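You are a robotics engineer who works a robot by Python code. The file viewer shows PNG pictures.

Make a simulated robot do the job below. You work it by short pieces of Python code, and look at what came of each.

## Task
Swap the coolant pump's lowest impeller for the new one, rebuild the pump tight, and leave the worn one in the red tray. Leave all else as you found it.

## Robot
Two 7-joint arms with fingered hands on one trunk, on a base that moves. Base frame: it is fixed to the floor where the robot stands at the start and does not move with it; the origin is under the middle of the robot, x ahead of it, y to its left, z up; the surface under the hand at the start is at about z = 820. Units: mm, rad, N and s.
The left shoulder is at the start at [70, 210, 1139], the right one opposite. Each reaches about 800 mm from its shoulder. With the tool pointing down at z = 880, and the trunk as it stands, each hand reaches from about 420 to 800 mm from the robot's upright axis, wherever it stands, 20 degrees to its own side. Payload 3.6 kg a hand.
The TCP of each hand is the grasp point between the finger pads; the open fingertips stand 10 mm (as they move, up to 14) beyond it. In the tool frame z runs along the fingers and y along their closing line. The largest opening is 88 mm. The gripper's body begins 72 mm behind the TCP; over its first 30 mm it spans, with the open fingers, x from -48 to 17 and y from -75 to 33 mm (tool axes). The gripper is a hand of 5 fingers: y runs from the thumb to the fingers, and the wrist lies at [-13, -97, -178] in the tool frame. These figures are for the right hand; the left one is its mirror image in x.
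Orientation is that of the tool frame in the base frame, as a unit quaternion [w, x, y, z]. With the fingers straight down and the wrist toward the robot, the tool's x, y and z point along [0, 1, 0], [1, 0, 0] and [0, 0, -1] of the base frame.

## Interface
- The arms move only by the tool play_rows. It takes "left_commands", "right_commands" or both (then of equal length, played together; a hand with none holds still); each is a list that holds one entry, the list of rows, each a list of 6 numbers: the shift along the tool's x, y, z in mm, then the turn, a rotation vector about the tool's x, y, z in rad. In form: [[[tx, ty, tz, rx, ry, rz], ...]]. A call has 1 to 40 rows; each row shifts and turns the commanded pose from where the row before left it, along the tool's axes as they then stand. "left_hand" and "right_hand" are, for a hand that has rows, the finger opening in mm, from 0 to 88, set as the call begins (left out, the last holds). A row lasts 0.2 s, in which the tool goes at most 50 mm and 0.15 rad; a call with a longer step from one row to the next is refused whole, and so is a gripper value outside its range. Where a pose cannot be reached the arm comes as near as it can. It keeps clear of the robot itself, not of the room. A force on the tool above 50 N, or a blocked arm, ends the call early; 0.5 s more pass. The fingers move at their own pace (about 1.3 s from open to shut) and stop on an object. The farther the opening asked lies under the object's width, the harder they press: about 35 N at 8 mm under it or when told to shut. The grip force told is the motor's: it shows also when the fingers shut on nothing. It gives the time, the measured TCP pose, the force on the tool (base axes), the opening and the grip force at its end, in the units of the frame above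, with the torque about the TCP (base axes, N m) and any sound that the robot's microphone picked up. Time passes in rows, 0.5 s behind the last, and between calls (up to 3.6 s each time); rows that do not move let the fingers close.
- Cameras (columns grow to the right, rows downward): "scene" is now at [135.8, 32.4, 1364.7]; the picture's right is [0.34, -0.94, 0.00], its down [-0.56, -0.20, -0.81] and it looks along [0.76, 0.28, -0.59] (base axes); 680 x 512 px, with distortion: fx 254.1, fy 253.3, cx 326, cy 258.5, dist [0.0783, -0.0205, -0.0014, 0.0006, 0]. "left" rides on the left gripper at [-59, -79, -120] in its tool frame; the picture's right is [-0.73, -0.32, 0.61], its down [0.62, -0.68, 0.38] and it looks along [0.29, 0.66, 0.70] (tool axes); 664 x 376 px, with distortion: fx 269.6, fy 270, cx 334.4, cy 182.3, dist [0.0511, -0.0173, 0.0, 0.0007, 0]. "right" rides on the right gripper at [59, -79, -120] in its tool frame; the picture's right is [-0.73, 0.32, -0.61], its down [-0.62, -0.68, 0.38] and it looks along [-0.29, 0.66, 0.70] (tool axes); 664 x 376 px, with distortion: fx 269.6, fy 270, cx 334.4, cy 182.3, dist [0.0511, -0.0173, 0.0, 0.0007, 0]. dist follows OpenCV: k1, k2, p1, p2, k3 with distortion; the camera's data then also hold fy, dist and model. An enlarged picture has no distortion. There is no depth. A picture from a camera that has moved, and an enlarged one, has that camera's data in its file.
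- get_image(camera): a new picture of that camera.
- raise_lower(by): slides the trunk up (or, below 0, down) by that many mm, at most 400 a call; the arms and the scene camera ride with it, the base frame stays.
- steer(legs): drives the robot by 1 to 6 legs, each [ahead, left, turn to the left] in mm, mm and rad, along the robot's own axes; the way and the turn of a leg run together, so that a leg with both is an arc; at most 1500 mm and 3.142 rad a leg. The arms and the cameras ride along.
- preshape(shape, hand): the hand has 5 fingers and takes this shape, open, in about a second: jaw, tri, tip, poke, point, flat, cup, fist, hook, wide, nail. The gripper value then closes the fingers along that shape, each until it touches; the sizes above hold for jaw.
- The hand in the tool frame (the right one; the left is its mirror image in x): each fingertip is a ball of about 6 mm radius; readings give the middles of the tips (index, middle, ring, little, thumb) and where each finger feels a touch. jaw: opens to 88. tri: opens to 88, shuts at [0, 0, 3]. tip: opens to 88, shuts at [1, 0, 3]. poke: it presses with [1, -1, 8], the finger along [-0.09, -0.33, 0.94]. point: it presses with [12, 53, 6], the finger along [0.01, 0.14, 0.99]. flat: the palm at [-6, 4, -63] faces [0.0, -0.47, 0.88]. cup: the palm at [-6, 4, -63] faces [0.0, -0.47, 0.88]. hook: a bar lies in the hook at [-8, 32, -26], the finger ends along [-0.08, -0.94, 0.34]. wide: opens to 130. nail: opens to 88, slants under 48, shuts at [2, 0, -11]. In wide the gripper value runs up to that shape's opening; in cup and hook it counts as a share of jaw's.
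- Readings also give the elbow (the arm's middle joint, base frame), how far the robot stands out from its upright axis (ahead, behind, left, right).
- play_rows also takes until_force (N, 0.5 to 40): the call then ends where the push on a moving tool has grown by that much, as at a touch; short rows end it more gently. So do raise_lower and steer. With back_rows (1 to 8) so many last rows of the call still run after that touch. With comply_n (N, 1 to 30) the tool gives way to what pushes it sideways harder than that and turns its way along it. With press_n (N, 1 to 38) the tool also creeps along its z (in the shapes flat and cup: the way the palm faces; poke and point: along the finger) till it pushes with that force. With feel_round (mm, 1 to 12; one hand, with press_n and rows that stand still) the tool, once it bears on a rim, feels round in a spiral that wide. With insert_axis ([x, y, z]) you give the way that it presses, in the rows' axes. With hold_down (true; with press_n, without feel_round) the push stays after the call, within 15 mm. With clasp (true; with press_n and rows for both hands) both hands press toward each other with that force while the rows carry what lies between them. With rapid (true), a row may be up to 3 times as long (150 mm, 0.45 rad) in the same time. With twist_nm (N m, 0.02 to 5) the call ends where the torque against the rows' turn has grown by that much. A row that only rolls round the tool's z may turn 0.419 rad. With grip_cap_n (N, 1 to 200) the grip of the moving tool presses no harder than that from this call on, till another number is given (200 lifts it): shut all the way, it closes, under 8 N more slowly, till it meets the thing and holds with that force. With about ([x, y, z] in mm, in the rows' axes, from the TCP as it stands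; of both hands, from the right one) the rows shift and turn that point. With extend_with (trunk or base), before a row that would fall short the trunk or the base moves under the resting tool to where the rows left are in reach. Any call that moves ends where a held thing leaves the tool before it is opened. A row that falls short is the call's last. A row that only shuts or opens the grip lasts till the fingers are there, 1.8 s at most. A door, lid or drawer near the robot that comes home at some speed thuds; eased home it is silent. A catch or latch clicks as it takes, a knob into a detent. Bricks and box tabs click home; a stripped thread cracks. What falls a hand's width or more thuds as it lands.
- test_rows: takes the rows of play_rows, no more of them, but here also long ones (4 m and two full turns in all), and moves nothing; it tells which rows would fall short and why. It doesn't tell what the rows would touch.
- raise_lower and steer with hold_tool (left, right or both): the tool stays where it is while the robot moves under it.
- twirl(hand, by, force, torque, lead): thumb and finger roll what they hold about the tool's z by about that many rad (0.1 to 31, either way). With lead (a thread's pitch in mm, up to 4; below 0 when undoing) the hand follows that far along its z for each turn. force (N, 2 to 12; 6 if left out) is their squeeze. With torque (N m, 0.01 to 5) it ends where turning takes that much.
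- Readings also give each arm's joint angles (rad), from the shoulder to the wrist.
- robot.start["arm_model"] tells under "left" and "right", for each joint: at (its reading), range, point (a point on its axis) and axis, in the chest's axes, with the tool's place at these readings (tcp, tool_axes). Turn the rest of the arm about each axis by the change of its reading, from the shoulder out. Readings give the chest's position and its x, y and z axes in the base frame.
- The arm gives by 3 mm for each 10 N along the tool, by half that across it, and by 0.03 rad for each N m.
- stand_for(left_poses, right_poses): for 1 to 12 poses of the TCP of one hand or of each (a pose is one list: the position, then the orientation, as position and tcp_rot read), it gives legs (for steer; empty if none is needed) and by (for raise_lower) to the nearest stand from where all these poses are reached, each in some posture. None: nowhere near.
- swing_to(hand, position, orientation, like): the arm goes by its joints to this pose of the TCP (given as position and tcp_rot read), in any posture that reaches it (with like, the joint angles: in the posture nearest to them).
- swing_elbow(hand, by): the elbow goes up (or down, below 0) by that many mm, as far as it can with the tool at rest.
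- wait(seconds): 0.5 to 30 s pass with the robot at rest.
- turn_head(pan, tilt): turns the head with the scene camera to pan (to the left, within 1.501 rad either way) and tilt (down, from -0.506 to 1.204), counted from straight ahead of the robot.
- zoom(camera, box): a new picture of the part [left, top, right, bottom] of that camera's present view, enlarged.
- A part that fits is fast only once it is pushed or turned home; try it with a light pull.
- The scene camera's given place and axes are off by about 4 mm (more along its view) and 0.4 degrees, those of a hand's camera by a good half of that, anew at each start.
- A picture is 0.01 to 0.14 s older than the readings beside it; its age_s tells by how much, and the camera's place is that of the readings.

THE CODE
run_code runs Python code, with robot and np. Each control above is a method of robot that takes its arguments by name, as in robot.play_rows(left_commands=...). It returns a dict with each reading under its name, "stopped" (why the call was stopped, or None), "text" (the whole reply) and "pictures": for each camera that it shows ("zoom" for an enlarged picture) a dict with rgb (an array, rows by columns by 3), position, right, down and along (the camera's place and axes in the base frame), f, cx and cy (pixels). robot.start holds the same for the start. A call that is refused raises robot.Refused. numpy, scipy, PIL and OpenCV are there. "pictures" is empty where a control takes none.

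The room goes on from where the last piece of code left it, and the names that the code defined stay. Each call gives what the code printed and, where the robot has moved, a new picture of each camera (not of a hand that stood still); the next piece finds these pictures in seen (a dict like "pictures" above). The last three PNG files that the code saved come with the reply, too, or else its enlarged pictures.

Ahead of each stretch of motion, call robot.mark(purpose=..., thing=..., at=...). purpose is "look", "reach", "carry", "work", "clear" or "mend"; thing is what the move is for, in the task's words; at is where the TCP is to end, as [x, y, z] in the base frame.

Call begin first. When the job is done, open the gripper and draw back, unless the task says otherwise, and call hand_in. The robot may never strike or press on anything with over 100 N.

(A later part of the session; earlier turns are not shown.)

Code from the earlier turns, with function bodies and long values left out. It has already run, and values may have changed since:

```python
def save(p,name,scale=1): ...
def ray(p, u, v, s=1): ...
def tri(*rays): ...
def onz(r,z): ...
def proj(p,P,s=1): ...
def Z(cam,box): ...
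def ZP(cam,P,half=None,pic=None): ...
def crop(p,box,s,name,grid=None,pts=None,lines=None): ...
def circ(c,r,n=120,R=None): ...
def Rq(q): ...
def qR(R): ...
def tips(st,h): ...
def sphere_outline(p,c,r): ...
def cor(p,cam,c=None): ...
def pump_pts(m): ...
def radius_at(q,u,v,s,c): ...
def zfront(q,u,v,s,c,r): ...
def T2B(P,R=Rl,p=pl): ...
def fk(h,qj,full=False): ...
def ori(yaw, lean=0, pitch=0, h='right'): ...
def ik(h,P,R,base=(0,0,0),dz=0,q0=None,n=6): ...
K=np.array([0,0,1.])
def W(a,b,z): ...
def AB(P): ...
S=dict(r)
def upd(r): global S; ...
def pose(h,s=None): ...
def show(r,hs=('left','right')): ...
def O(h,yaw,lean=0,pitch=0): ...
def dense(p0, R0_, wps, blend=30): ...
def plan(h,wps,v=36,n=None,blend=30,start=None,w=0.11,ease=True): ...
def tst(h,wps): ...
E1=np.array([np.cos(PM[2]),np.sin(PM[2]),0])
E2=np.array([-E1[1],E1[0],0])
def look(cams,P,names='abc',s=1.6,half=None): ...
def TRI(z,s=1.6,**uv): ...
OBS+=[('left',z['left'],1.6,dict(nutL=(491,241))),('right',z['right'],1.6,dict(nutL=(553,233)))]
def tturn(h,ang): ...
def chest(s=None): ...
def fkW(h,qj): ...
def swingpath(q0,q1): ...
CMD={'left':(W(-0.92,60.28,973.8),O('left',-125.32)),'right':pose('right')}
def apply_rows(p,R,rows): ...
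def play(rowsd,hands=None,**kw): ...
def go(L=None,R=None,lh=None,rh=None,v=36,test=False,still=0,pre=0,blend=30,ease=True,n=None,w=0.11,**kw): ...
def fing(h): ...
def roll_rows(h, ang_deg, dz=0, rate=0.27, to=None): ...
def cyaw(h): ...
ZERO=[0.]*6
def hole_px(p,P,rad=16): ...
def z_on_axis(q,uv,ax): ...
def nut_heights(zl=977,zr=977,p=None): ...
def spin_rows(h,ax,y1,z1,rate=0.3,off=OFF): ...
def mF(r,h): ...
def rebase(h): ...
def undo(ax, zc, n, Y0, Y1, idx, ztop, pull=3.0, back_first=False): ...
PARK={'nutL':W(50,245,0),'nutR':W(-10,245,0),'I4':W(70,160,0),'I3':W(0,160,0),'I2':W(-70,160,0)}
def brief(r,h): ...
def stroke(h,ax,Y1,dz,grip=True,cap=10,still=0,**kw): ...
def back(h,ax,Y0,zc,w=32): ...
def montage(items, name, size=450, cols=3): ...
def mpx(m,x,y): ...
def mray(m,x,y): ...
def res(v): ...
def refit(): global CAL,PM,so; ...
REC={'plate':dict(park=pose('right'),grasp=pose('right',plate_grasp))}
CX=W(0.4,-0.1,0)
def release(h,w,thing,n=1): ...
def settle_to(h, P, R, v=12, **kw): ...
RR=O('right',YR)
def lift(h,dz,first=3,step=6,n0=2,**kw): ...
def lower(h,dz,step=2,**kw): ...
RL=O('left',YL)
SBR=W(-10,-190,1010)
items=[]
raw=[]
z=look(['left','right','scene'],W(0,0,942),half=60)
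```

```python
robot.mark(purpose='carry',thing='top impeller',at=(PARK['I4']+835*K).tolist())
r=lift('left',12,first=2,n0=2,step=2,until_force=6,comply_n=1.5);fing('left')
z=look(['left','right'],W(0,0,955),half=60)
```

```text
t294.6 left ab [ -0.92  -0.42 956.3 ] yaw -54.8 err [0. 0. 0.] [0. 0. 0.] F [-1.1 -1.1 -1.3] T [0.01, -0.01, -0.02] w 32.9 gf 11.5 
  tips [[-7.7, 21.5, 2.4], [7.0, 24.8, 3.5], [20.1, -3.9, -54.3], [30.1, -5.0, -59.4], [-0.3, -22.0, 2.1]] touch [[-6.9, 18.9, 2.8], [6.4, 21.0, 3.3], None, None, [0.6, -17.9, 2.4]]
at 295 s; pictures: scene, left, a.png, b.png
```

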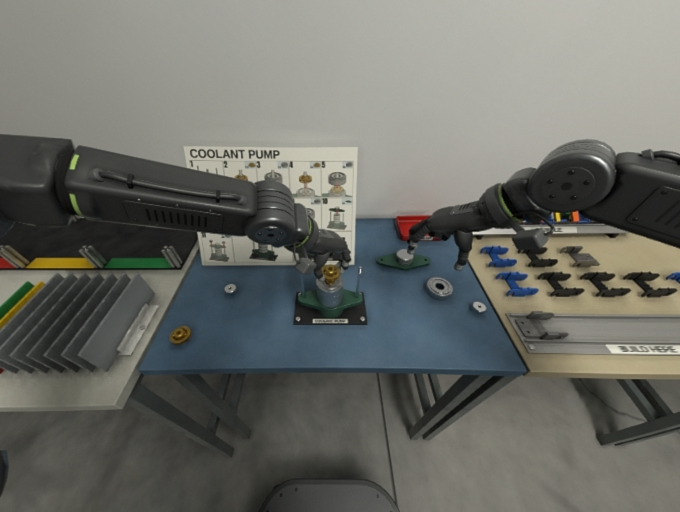

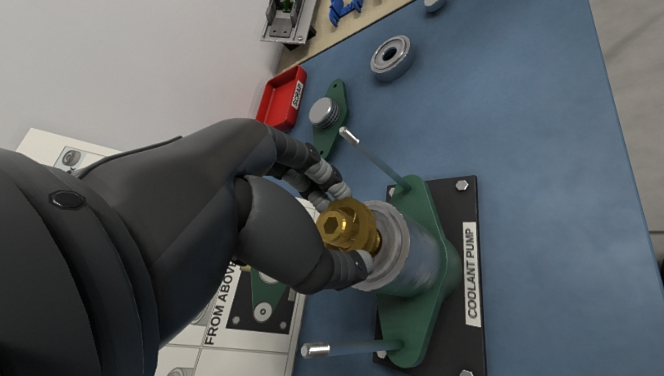

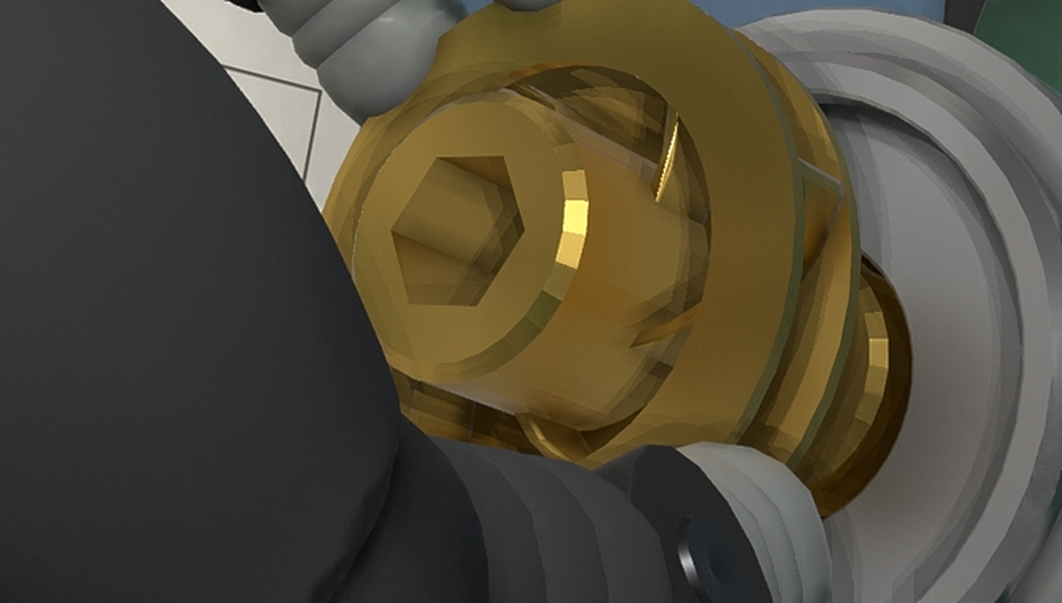

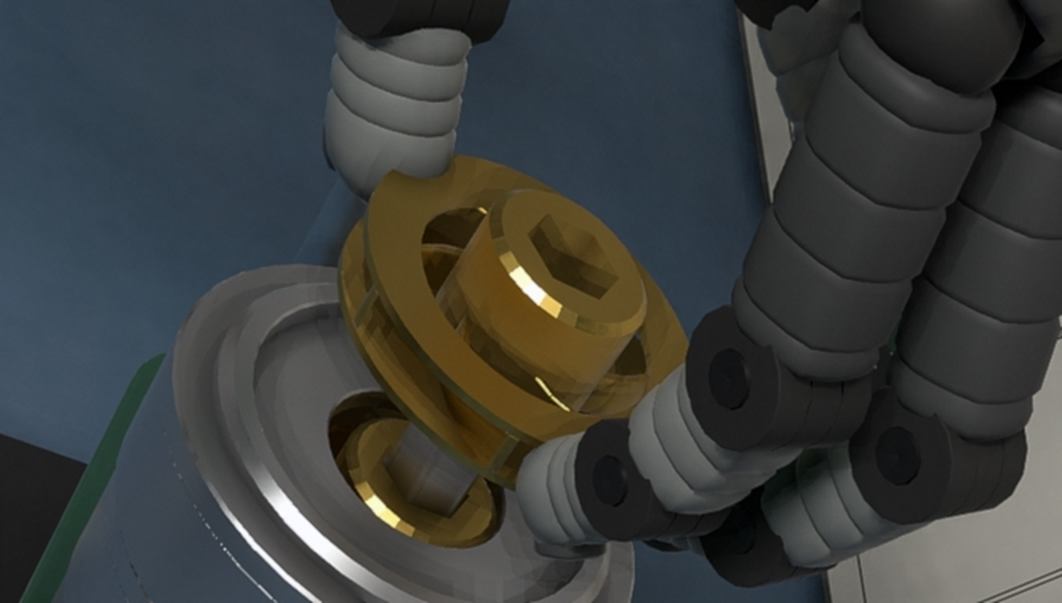

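```python
r=lift('left',14,first=2,n0=2,step=2,until_force=6,comply_n=1.5);fing('left')
REC['I4']['free']=pose('left');REC['I4']['pic']=ZP('left',pose('left')[0],half=60)
z=look(['left','right'],pose('left')[0],half=60)
```

```text
t296.6 left ab [ -0.03   0.77 969.9 ] yaw -54.8 err [0. 0. 0.] [0. 0. 0.] F [-0.7 -0.7 -1.4] T [0.03, 0.01, -0.02] w 32.5 gf 16.7 
  tips [[-6.1, 21.7, 3.2], [8.5, 23.9, 2.7], [21.3, -2.5, -54.9], [31.7, -3.7, -59.0], [-0.4, -20.6, 1.8]] touch [[-6.2, 18.7, 3.3], [7.2, 20.0, 2.9], None, None, [1.3, -18.3, 2.1]]
at 297 s; pictures: scene, left, a.png, b.png
```

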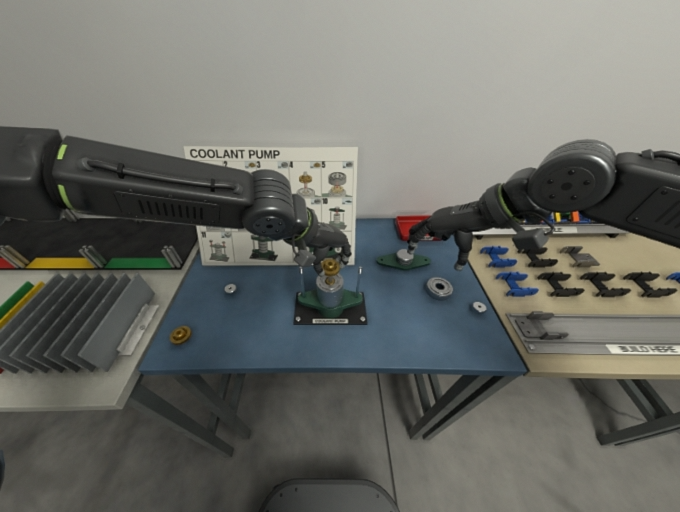

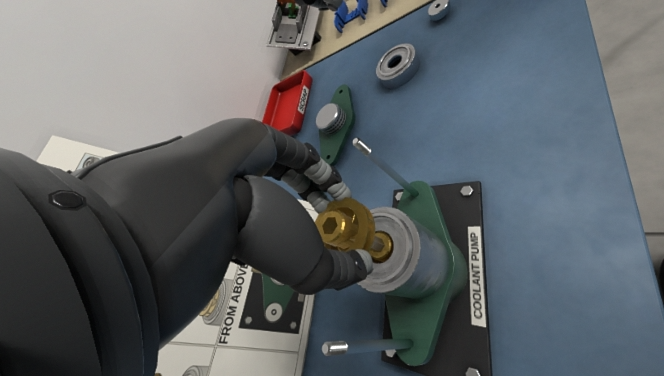

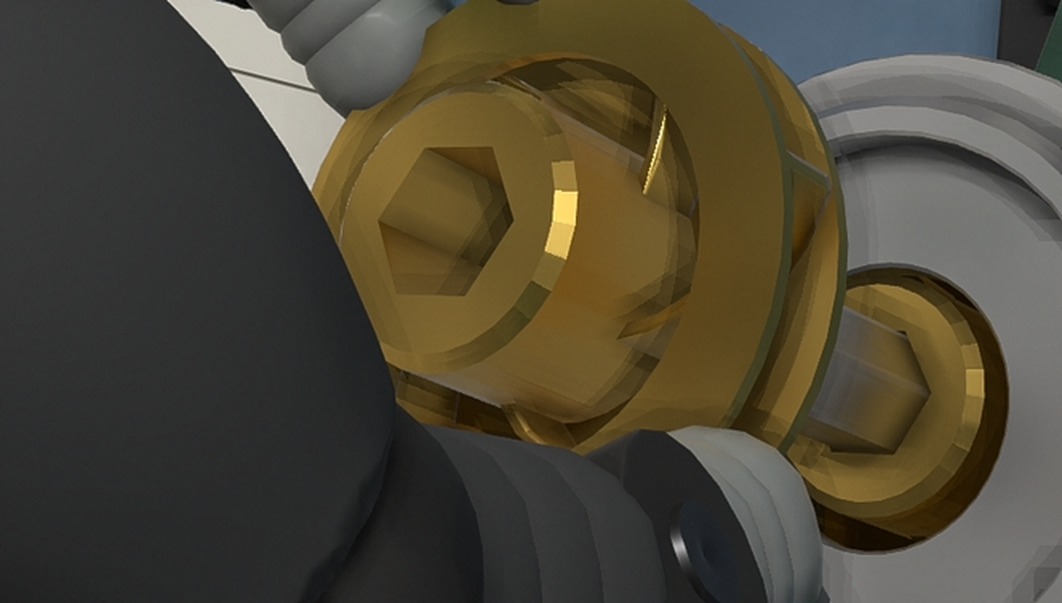

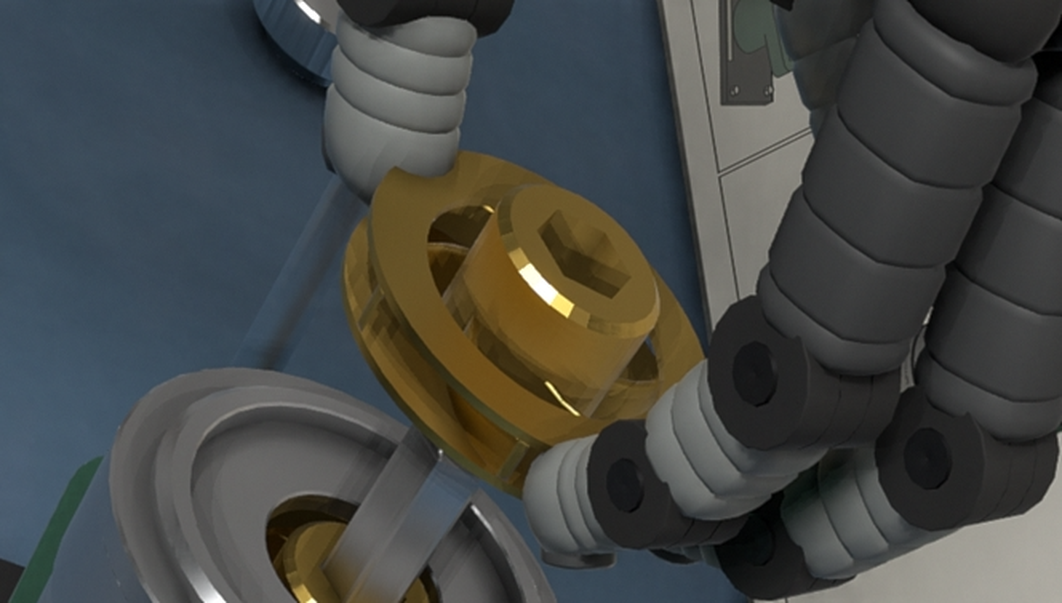

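```python
CMD['left']=(pose('left')[0],O('left',-54.8))
Lw=[(W(0,3,998),RL,14),(W(45,135,1000),RL,45),(PARK['I4']+890*K,RL,35),(PARK['I4']+839*K,RL)]
Rw=[(CX+1003*K,RR,22),(CX+950*K,RR)]
r=go(Lw,Rw,v=30)
r=lower('left',14,until_force=2.5);fing('left')
REC['I4']['park']=pose('left')
z=look(['left','scene'],PARK['I4']+832*K,half=60)
```

```text
t300.5 left ab [ 68.79 159.36 838.7 ] yaw -55.1 err [-1.21 -0.64 -0.3 ] [-0.   0.1 -0.1] F [-0.  -0.3 -1. ] T [0.0, 0.02, 0.01] w 31.2 gf 16.1 
t300.5 right ab [ -0.5    1.04 948.2 ] yaw 54.9 err [-0.9   1.14 -1.8 ] [ 0.  -0.  -0.1] F [-0.  -0.1  0.7] T [0.03, 0.02, 0.01] w 70.3 gf 0.1 
t302.2 left ab [ 68.62 159.59 831.  ] yaw -55.1 err [0. 0. 0.] [0. 0. 0.] F [0.3 1.2 0.1] T [0.0, -0.02, 0.0] w 31.2 gf 15.8 ["stopped in row 6 (left hand): the force on the tool changed by as much as was asked; the commanded pose now lies on the row's line, as far along as th"]
  tips [[-6.1, 21.7, 3.2], [8.5, 23.9, 2.7], [21.3, -2.5, -54.9], [31.7, -3.7, -59.0], [0.9, -22.3, 2.1]] touch [[-5.6, 19.1, 2.6], [6.4, 21.5, 3.0], None, None, [0.6, -18.2, 1.7]]
at 302 s; pictures: scene, right, left, a.png, b.png
```

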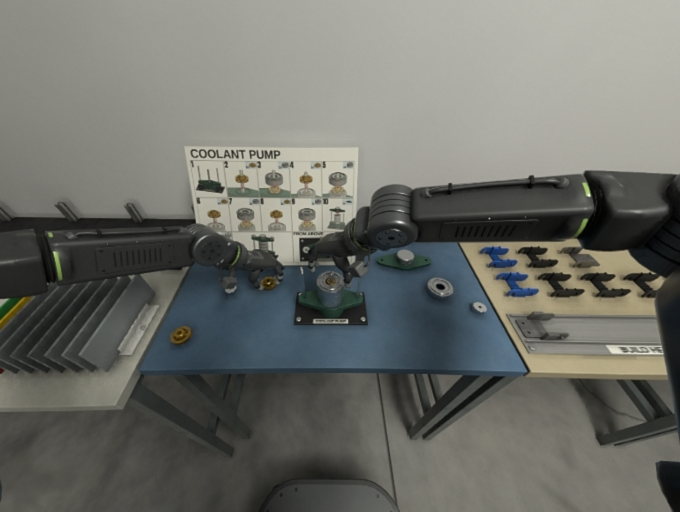

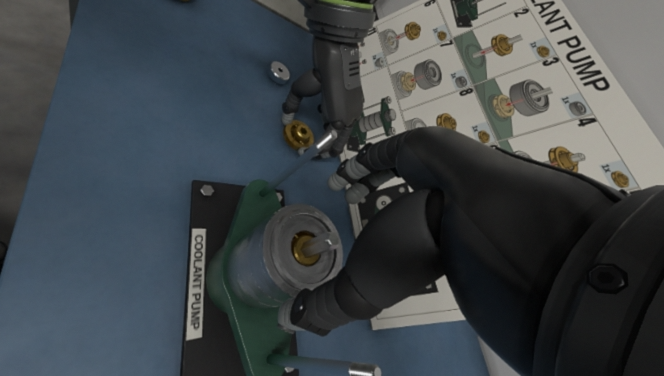

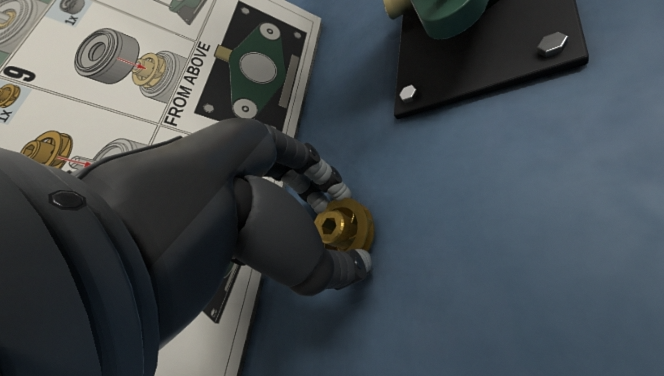

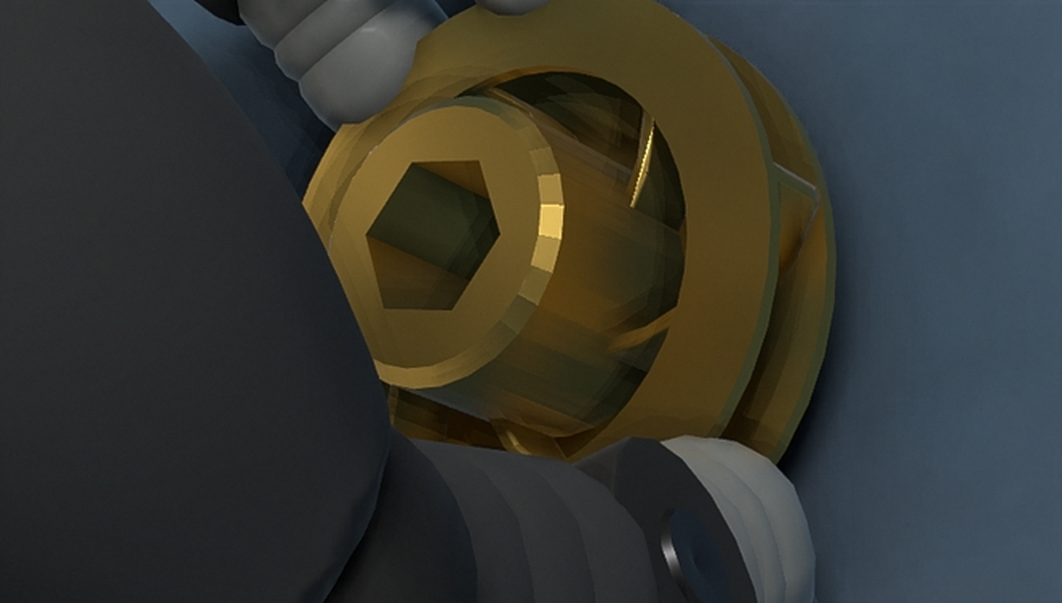

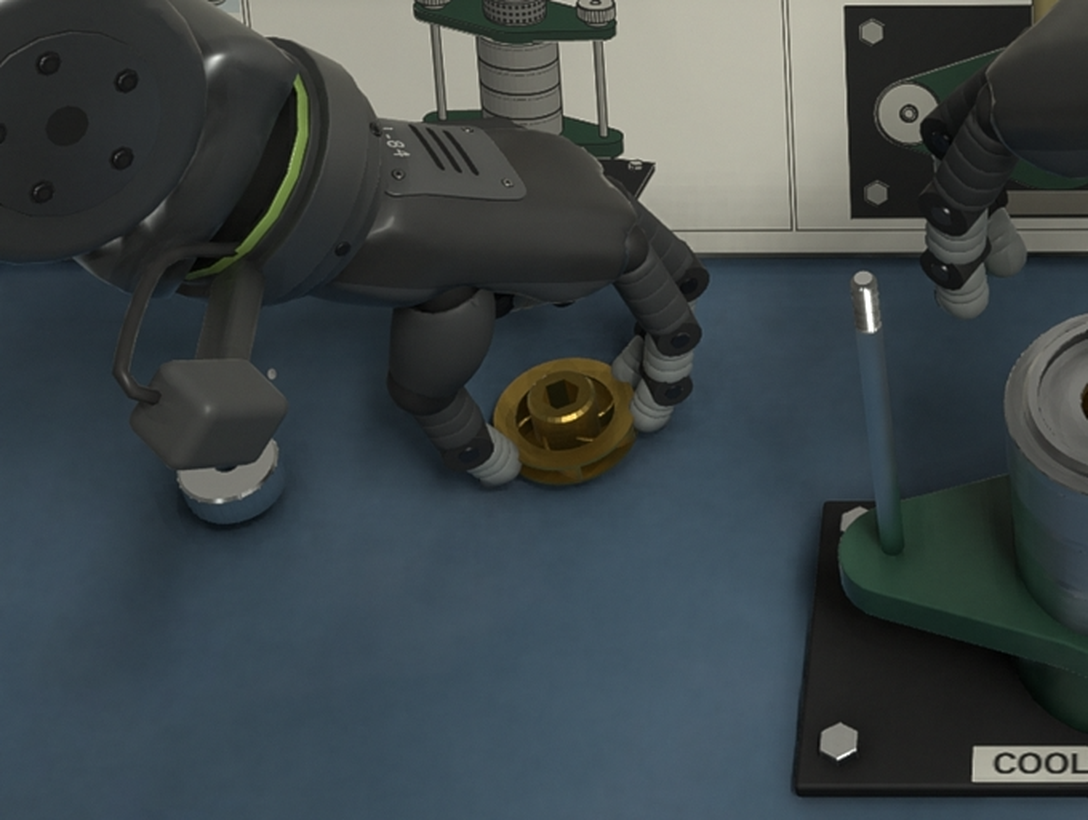

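```python
SBL=W(-10,190,1010)
release('left',50,'top impeller');p0=CMD['left'][0].copy();CMD['left']=(p0,RL)
robot.mark(purpose='reach',thing='third stage ring',at=(CX+924*K).tolist())
r=go([(p0+60*K,RL,30),(SBL,RL)],[(CX+924.5*K+0.4*E1-0.5*E2,RR)],v=34)
r=play({'right':[ZERO]*5},{'right':0},grip_cap_n=15);fing('right')
REC['R3']=dict(grasp=pose('right'),pic=ZP('right',W(0,0,925),half=85))
robot.mark(purpose='carry',thing='third stage ring',at=(PARK['R3']+838*K).tolist())
r=lift('right',74,until_force=10);fing('right')
z=look(['left','scene'],W(0,0,950),half=85)
```

```text
t303.8 left ab [ 69.53 158.94 831.8 ] yaw -55.1 err [ 0.92 -0.64  0.8 ] [0. 0. 0.] F [0.  0.2 0.3] T [0.03, -0.01, -0.01] w 49.8 gf 0.1 
t305.9 left ab [  -9.55  192.06 1009.7 ] yaw -55.1 err [ 0.45  2.06 -0.3 ] [ 0.   0.  -0.1] F [ 0.2  0.1 -0.1] T [0.0, -0.01, -0.04] w 49.8 gf 0.0 
t305.9 right ab [ -0.3    1.01 923.  ] yaw 54.9 err [-1.1   1.61 -1.5 ] [-0.1  0.1 -0.1] F [ 0.5 -0.2  1.1] T [-0.04, -0.02, -0.02] w 70.3 gf 0.1 
t307.8 right ab [ -0.2    0.99 923.  ] yaw 54.9 err [-1.    1.59 -1.5 ] [ 0.1  0.1 -0.1] F [-0.1 -0.3 -0.1] T [0.0, 0.01, -0.04] w 51.4 gf 15.1 
  tips [[7.7, 29.6, 3.7], [-6.9, 32.2, 3.1], [-21.1, -6.2, -53.3], [-29.9, -6.9, -57.1], [-0.7, -33.0, 3.5]] touch [[6.5, 27.3, 4.1], [-8.2, 28.3, 2.8], None, None, [-0.2, -29.5, 3.3]]
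t311.6 right ab [ -0.88  -0.83 998.4 ] yaw 55.1 err [-1.68 -0.23 -0.1 ] [ 0.1 -0.   0.1] F [-0.4  0.8 -1.2] T [0.02, 0.01, 0.01] w 51.4 gf 15.0 
  tips [[7.3, 29.5, 4.2], [-7.6, 32.4, 2.6], [-21.4, -4.7, -55.0], [-31.3, -5.5, -58.5], [-0.7, -32.9, 3.7]] touch [[6.2, 27.2, 3.6], [-8.3, 28.6, 2.8], None, None, [-1.9, -29.7, 3.4]]
at 312 s; pictures: scene, right, left, a.png, b.png
```

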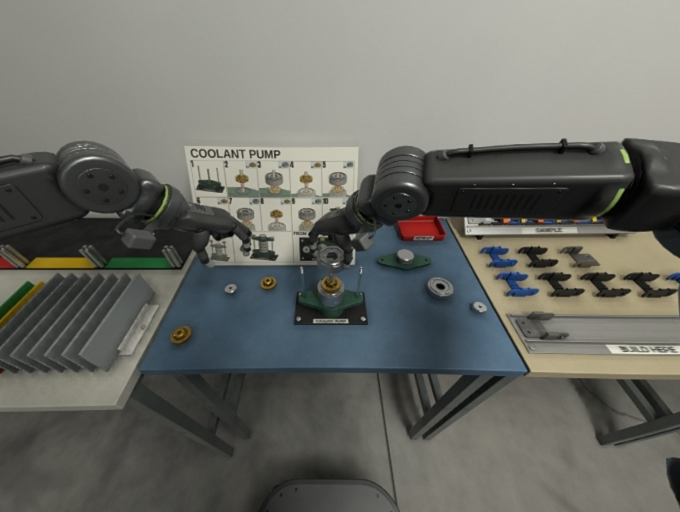

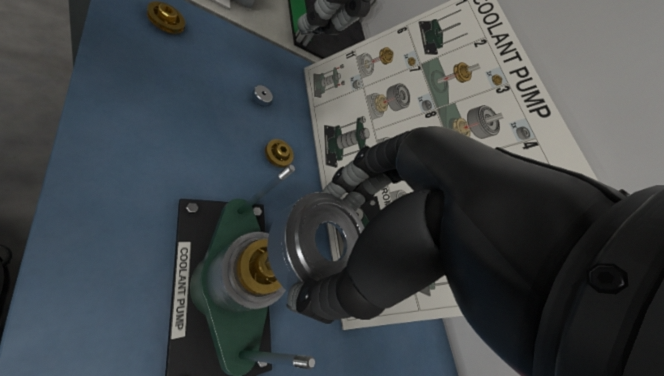

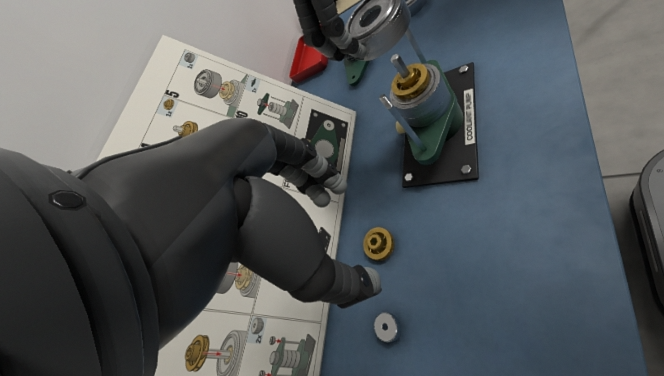

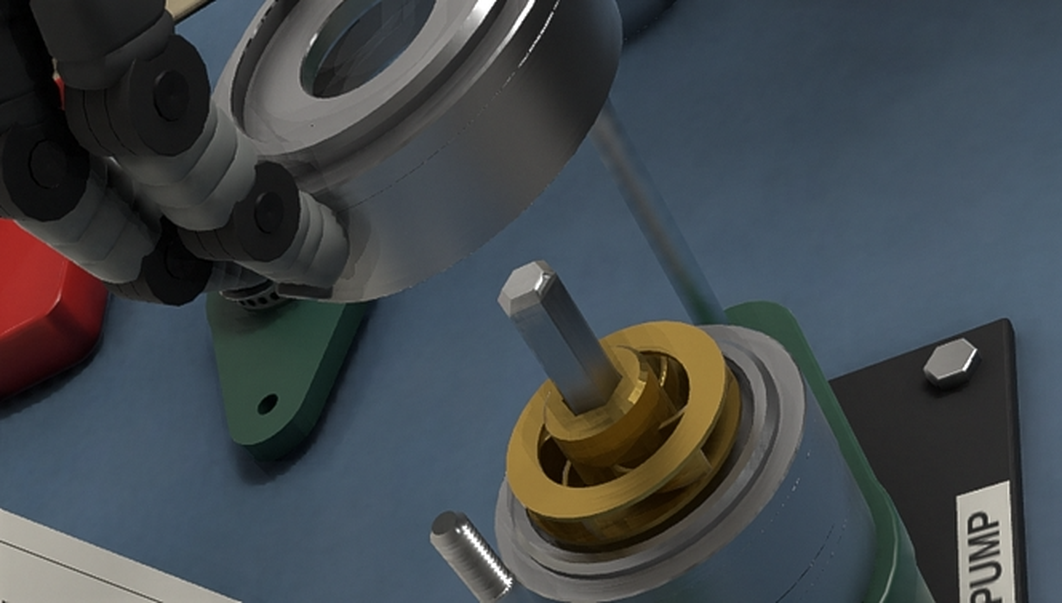

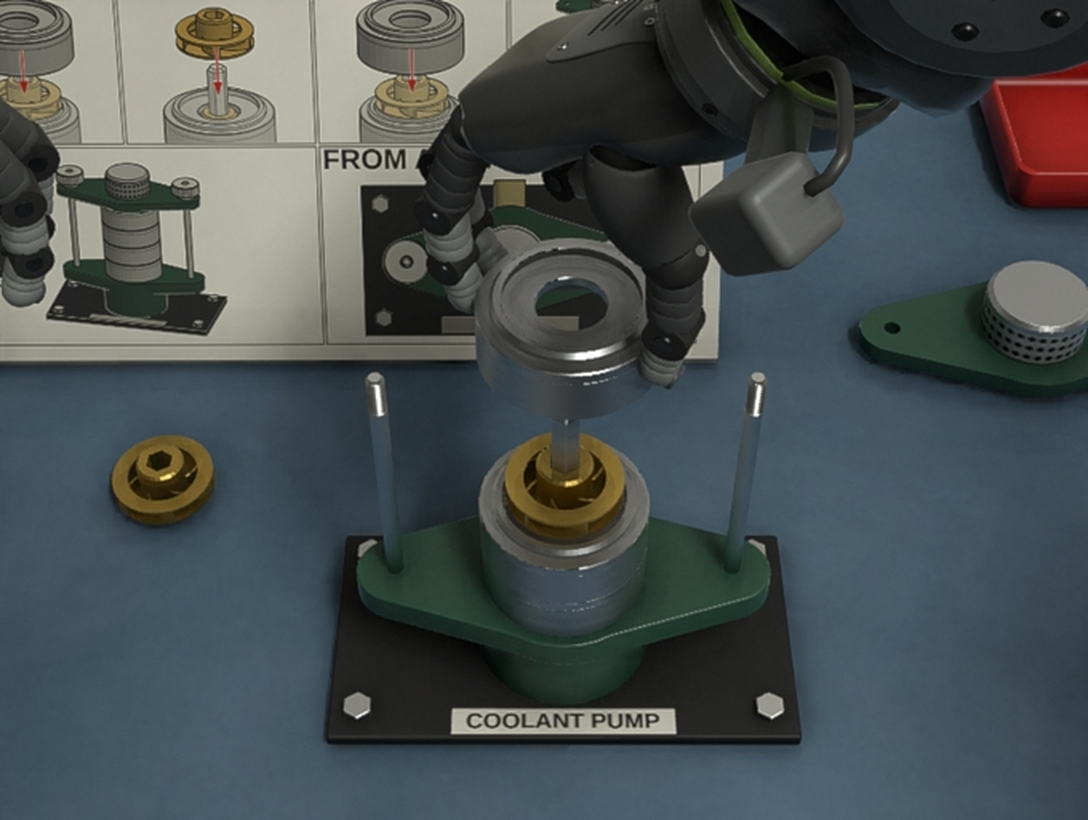

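```python
def fine(h,P,R,tolz=0.7,tolxy=1.6,tries=2,g=0.7):
    for k in range(tries):
        e=np.array(P)-pose(h)[0]
        if abs(e[2])<=tolz and np.linalg.norm(e[:2])<=tolxy: break
        go(**{'L' if h=='left' else 'R':[(CMD[h][0]+g*e,R)]},n=1)
def park_ring(name,next_z,thing,lw=50):
    robot.mark(purpose='carry',thing=thing,at=(PARK[name]+838*K).tolist())
    a,b,_=AB(PARK[name])
    Rw=[(W(a*0.5,max(b*0.75,-150),1000),RR,50),(PARK[name]+900*K,RR,35),(PARK[name]+845*K,RR)]
    Lw=[(CX+1003*K,RL,22),(CX+(next_z+24)*K,RL)]
    go(Lw,Rw,lh=lw,v=34)
    lower('right',16,until_force=3);REC[name]['park']=pose('right')
    release('right',70,thing)
park_ring('R3',918.1,'third stage ring')
p0=CMD['right'][0].copy();CMD['right']=(p0,RR)
robot.mark(purpose='reach',thing='third impeller',at=(CX+918*K).tolist())
e=pose('left')[0]-CMD['left'][0]
r=go([(CX+918.1*K-0.6*e,RL)],[(p0+60*K,RR,30),(SBR,RR)],v=34)
fine('left',CX+918.1*K,RL)
r=play({'left':[ZERO]*7},{'left':0},grip_cap_n=16);fing('left')
REC['I3']=dict(grasp=pose('left'))
z=look(['left','right'],W(0,0,920),half=60)
```

```text
t315.4 left ab [ -0.01   0.26 941.3 ] yaw -55.1 err [-0.41  0.36 -0.8 ] [ 0.2  0.2 -0.1] F [ 0.3 -0.8 -0.3] T [0.02, 0.0, 0.04] w 49.8 gf 0.1 
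t315.4 right ab [ -47.56 -270.79  844.9 ] yaw 55.2 err [ 0.44  1.21 -0.1 ] [0.1 0.1 0.2] F [-0.3  0.1 -2. ] T [-0.02, -0.02, -0.01] w 51.3 gf 14.2 
t317.0 right ab [ -47.41 -271.12  837.8 ] yaw 55.2 err [0. 0. 0.] [0. 0. 0.] F [-0.  -0.3 -0.8] T [-0.01, 0.01, 0.02] w 49.9 gf 15.1 ["stopped in row 6 (right hand): the force on the tool changed by as much as was asked; the commanded pose now lies on the row's line, as far along as t"]
t318.6 right ab [ -47.51 -271.11  837.9 ] yaw 55.2 err [-0.1   0.01  0.1 ] [0. 0. 0.] F [ 0.2 -0.1  0.1] T [0.01, 0.01, 0.01] w 69.9 gf 0.1 
t320.8 left ab [ -0.93   0.19 918.1 ] yaw -55.1 err [-1.56  0.57 -0.48] [ 0.2  0.2 -0.1] F [0.3 0.3 0.6] T [0.0, -0.01, 0.02] w 49.8 gf 0.0 
t320.8 right ab [ -10.17 -190.12 1009.9 ] yaw 55.1 err [-0.17 -0.12 -0.1 ] [0.1 0.1 0.1] F [-0.1 -0.5  0.9] T [0.01, 0.03, -0.01] w 69.9 gf 0.0 
t323.4 left ab [  0.55  -0.74 917.3 ] yaw -55.1 err [-0.08 -0.36 -1.28] [ 0.1  0.  -0.1] F [ 0.1 -1.2  1.5] T [-0.09, -0.09, 0.01] w 30.7 gf 15.7 
  tips [[-7.5, 21.4, 3.6], [7.2, 22.7, 2.5], [20.4, -5.4, -55.1], [30.7, -4.6, -58.9], [0.4, -21.3, 1.8]] touch [[-7.1, 18.8, 2.6], [5.3, 20.9, 6.6], None, None, [0.8, -19.3, 1.8]]
at 323 s; pictures: scene, right, left, a.png, b.png
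```

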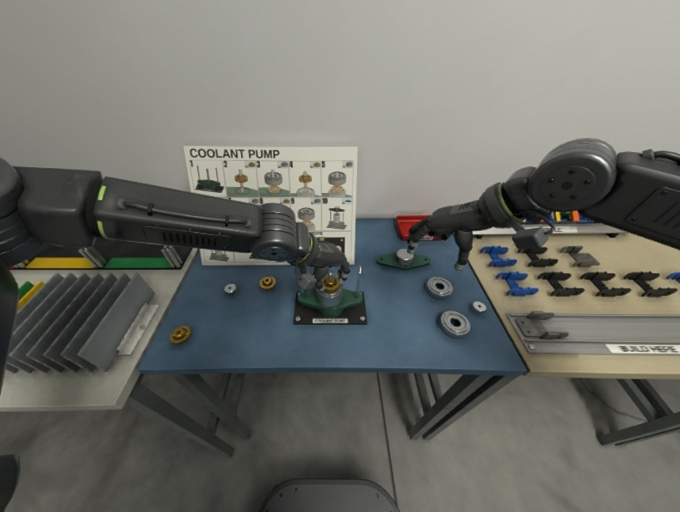

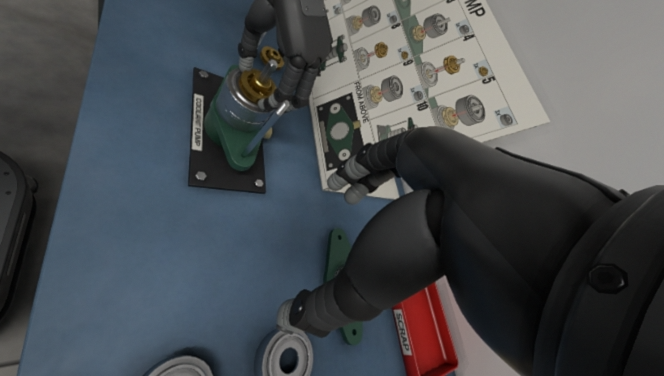

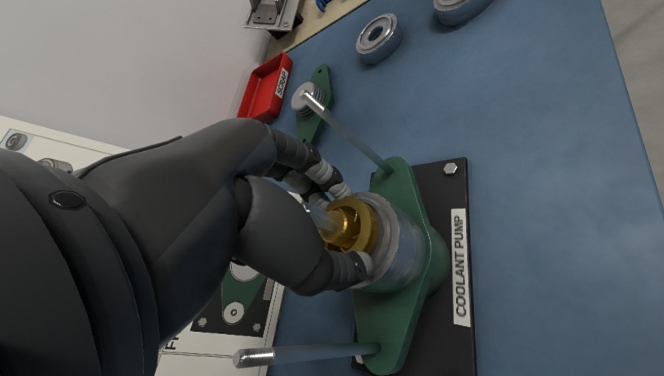

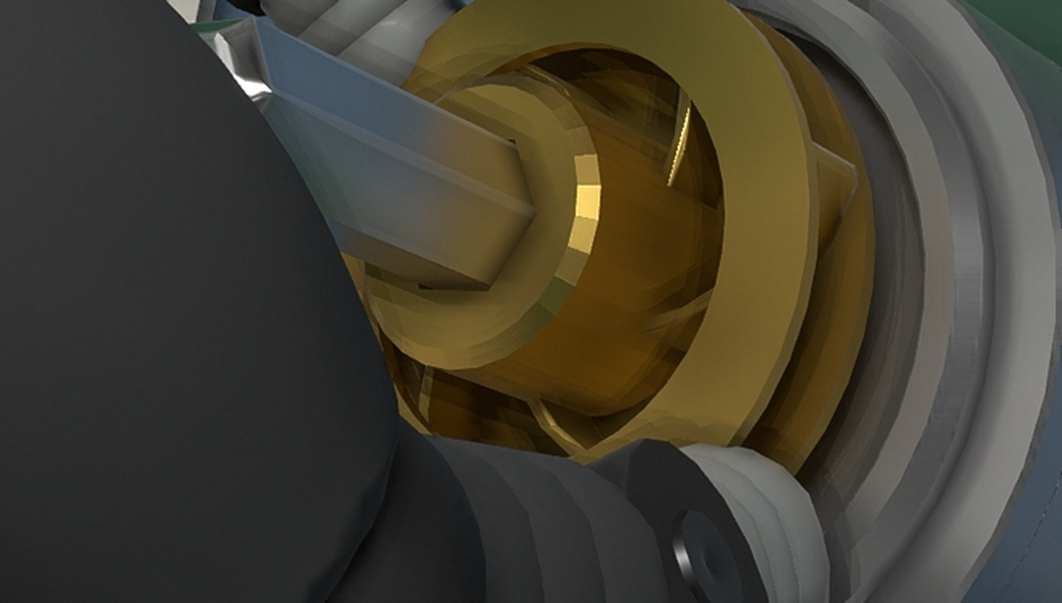

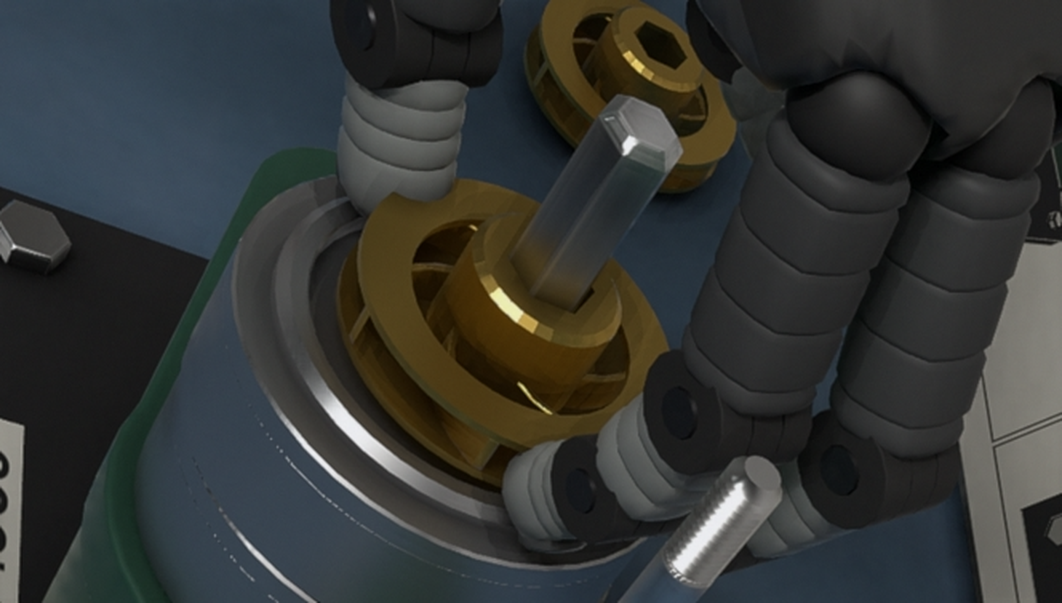

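```python
robot.mark(purpose='carry',thing='third impeller',at=(PARK['I3']+832*K).tolist())
r=lift('left',53,first=1.5,n0=2,step=2.5,until_force=6,comply_n=1.5);fing('left')
REC['I3']['free']=pose('left')
z=look(['left','right'],pose('left')[0],half=60)
```

```text
t328.1 left ab [  1.44   1.15 970.4 ] yaw -55.1 err [0. 0. 0.] [0. 0. 0.] F [-0.1  0.3 -0.2] T [0.0, 0.02, -0.01] w 30.3 gf 16.6 
  tips [[-7.5, 21.4, 3.6], [7.2, 22.7, 2.5], [20.7, -3.6, -55.1], [30.7, -4.6, -58.9], [0.4, -21.3, 1.8]] touch [[-7.6, 17.4, 3.3], [6.7, 19.3, 2.9], None, None, [1.0, -18.6, 1.8]]
at 328 s; pictures: scene, left, a.png, b.png
```

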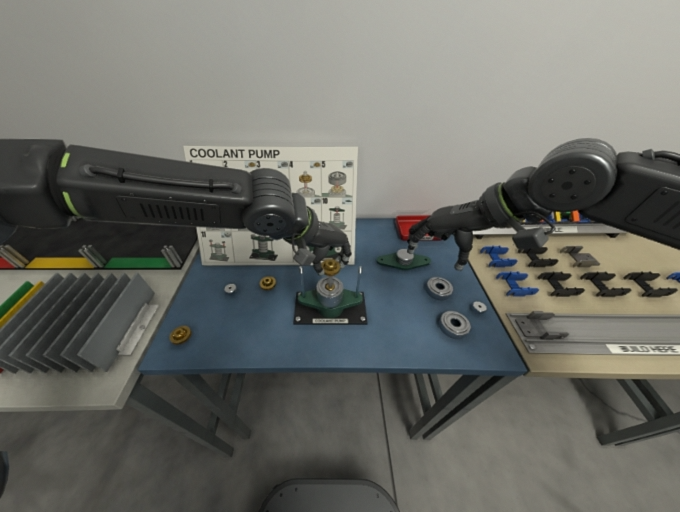

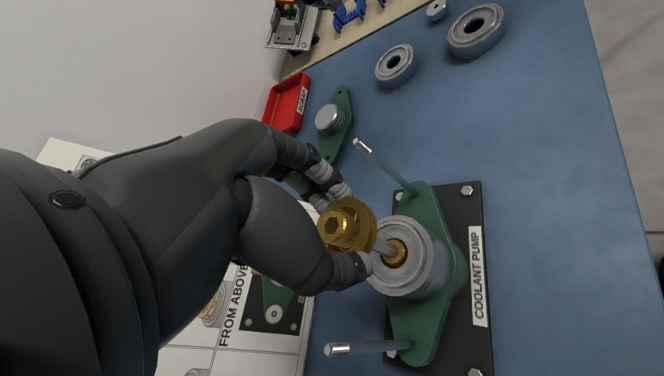

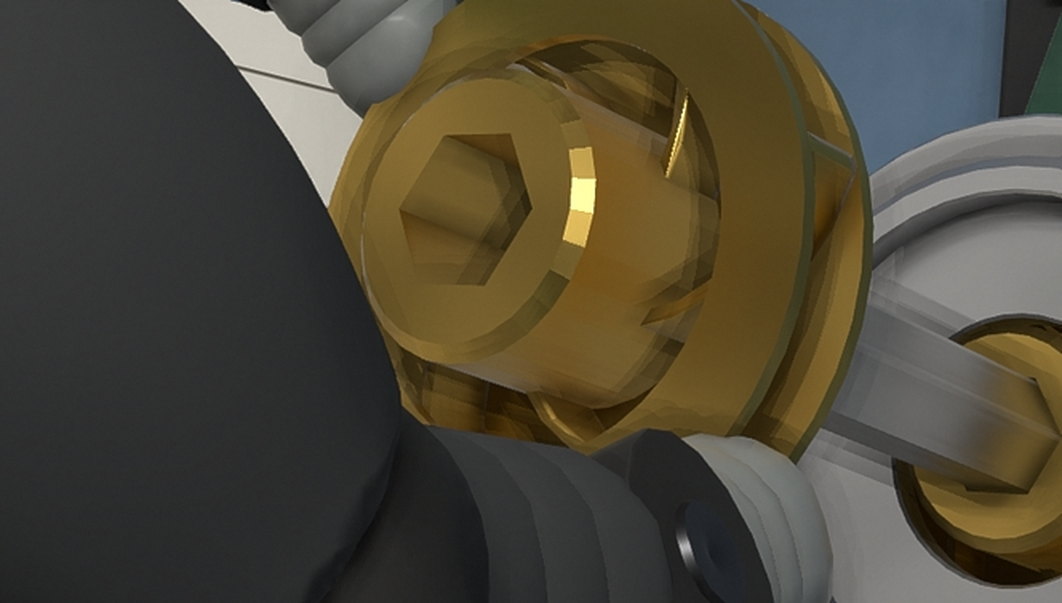

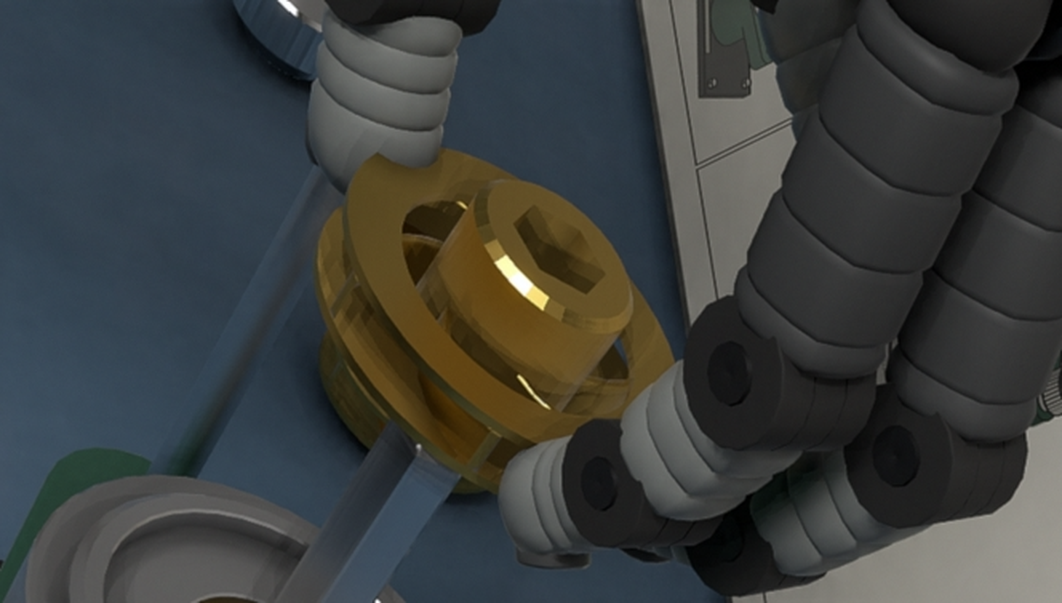

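```python
def park_imp(name,thing,Rw):
    CMD['left']=(pose('left')[0],O('left',round(cyaw('left'),1)))
    a,b,_=AB(PARK[name])
    Lw=[(W(0,3,998),RL,14),(W(a*0.65,135,1000),RL,45),(PARK[name]+890*K,RL,35),(PARK[name]+838*K,RL)]
    go(Lw,Rw,v=30)
    lower('left',14,until_force=2.5);REC[name]['park']=pose('left')
    release('left',50,thing);CMD['left']=(CMD['left'][0],RL)
park_imp('I3','third impeller',[(CX+1003*K,RR,22),(CX+930*K,RR)])
p0=CMD['left'][0].copy()
robot.mark(purpose='reach',thing='second stage ring',at=(CX+904*K).tolist())
e=pose('right')[0]-CMD['right'][0]
r=go([(p0+60*K,RL,30),(SBL,RL)],[(CX+904*K-0.6*e,RR)],v=34)
z=look(['left','scene'],W(0,0,930),half=85)
```

```text
t331.7 left ab [ -0.63 158.98 837.4 ] yaw -55.1 err [-0.63 -1.02 -0.6 ] [ 0.1  0.1 -0.1] F [-0.5 -0.4 -0.6] T [0.0, 0.0, -0.01] w 30.2 gf 16.2 
t331.7 right ab [ -1.24   0.14 930.9 ] yaw 55.1 err [-1.64  0.24  0.9 ] [0.  0.  0.1] F [1.  0.1 0.2] T [-0.04, 0.0, 0.02] w 69.9 gf 0.1 
t333.4 left ab [ -0.49 158.56 831.3 ] yaw -55.1 err [0. 0. 0.] [0. 0. 0.] F [ 0.3 -0.8  1.4] T [0.0, 0.0, 0.0] w 30.3 gf 16.4 ["stopped in row 6 (left hand): the force on the tool changed by as much as was asked; the commanded pose now lies on the row's line, as far along as th"]
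t335.0 left ab [ -0.56 158.77 831.1 ] yaw -55.1 err [-0.07  0.21 -0.2 ] [0. 0. 0.] F [0.1 0.  0.2] T [0.03, -0.01, 0.0] w 49.7 gf 0.1 
t337.1 left ab [ -11.38  190.61 1010.8 ] yaw -55.1 err [-1.38  0.61  0.8 ] [ 0.1  0.1 -0.1] F [ 0.2  0.7 -0.6] T [-0.01, -0.03, 0.01] w 49.7 gf 0.0 
t337.1 right ab [  0.46  -0.01 904.1 ] yaw 55.1 err [-0.98  0.24  0.7 ] [0.  0.  0.1] F [ 0.1 -0.7 -0.3] T [0.0, 0.02, -0.01] w 69.9 gf 0.0
at 337 s; pictures: scene, right, left, a.png, b.png
```

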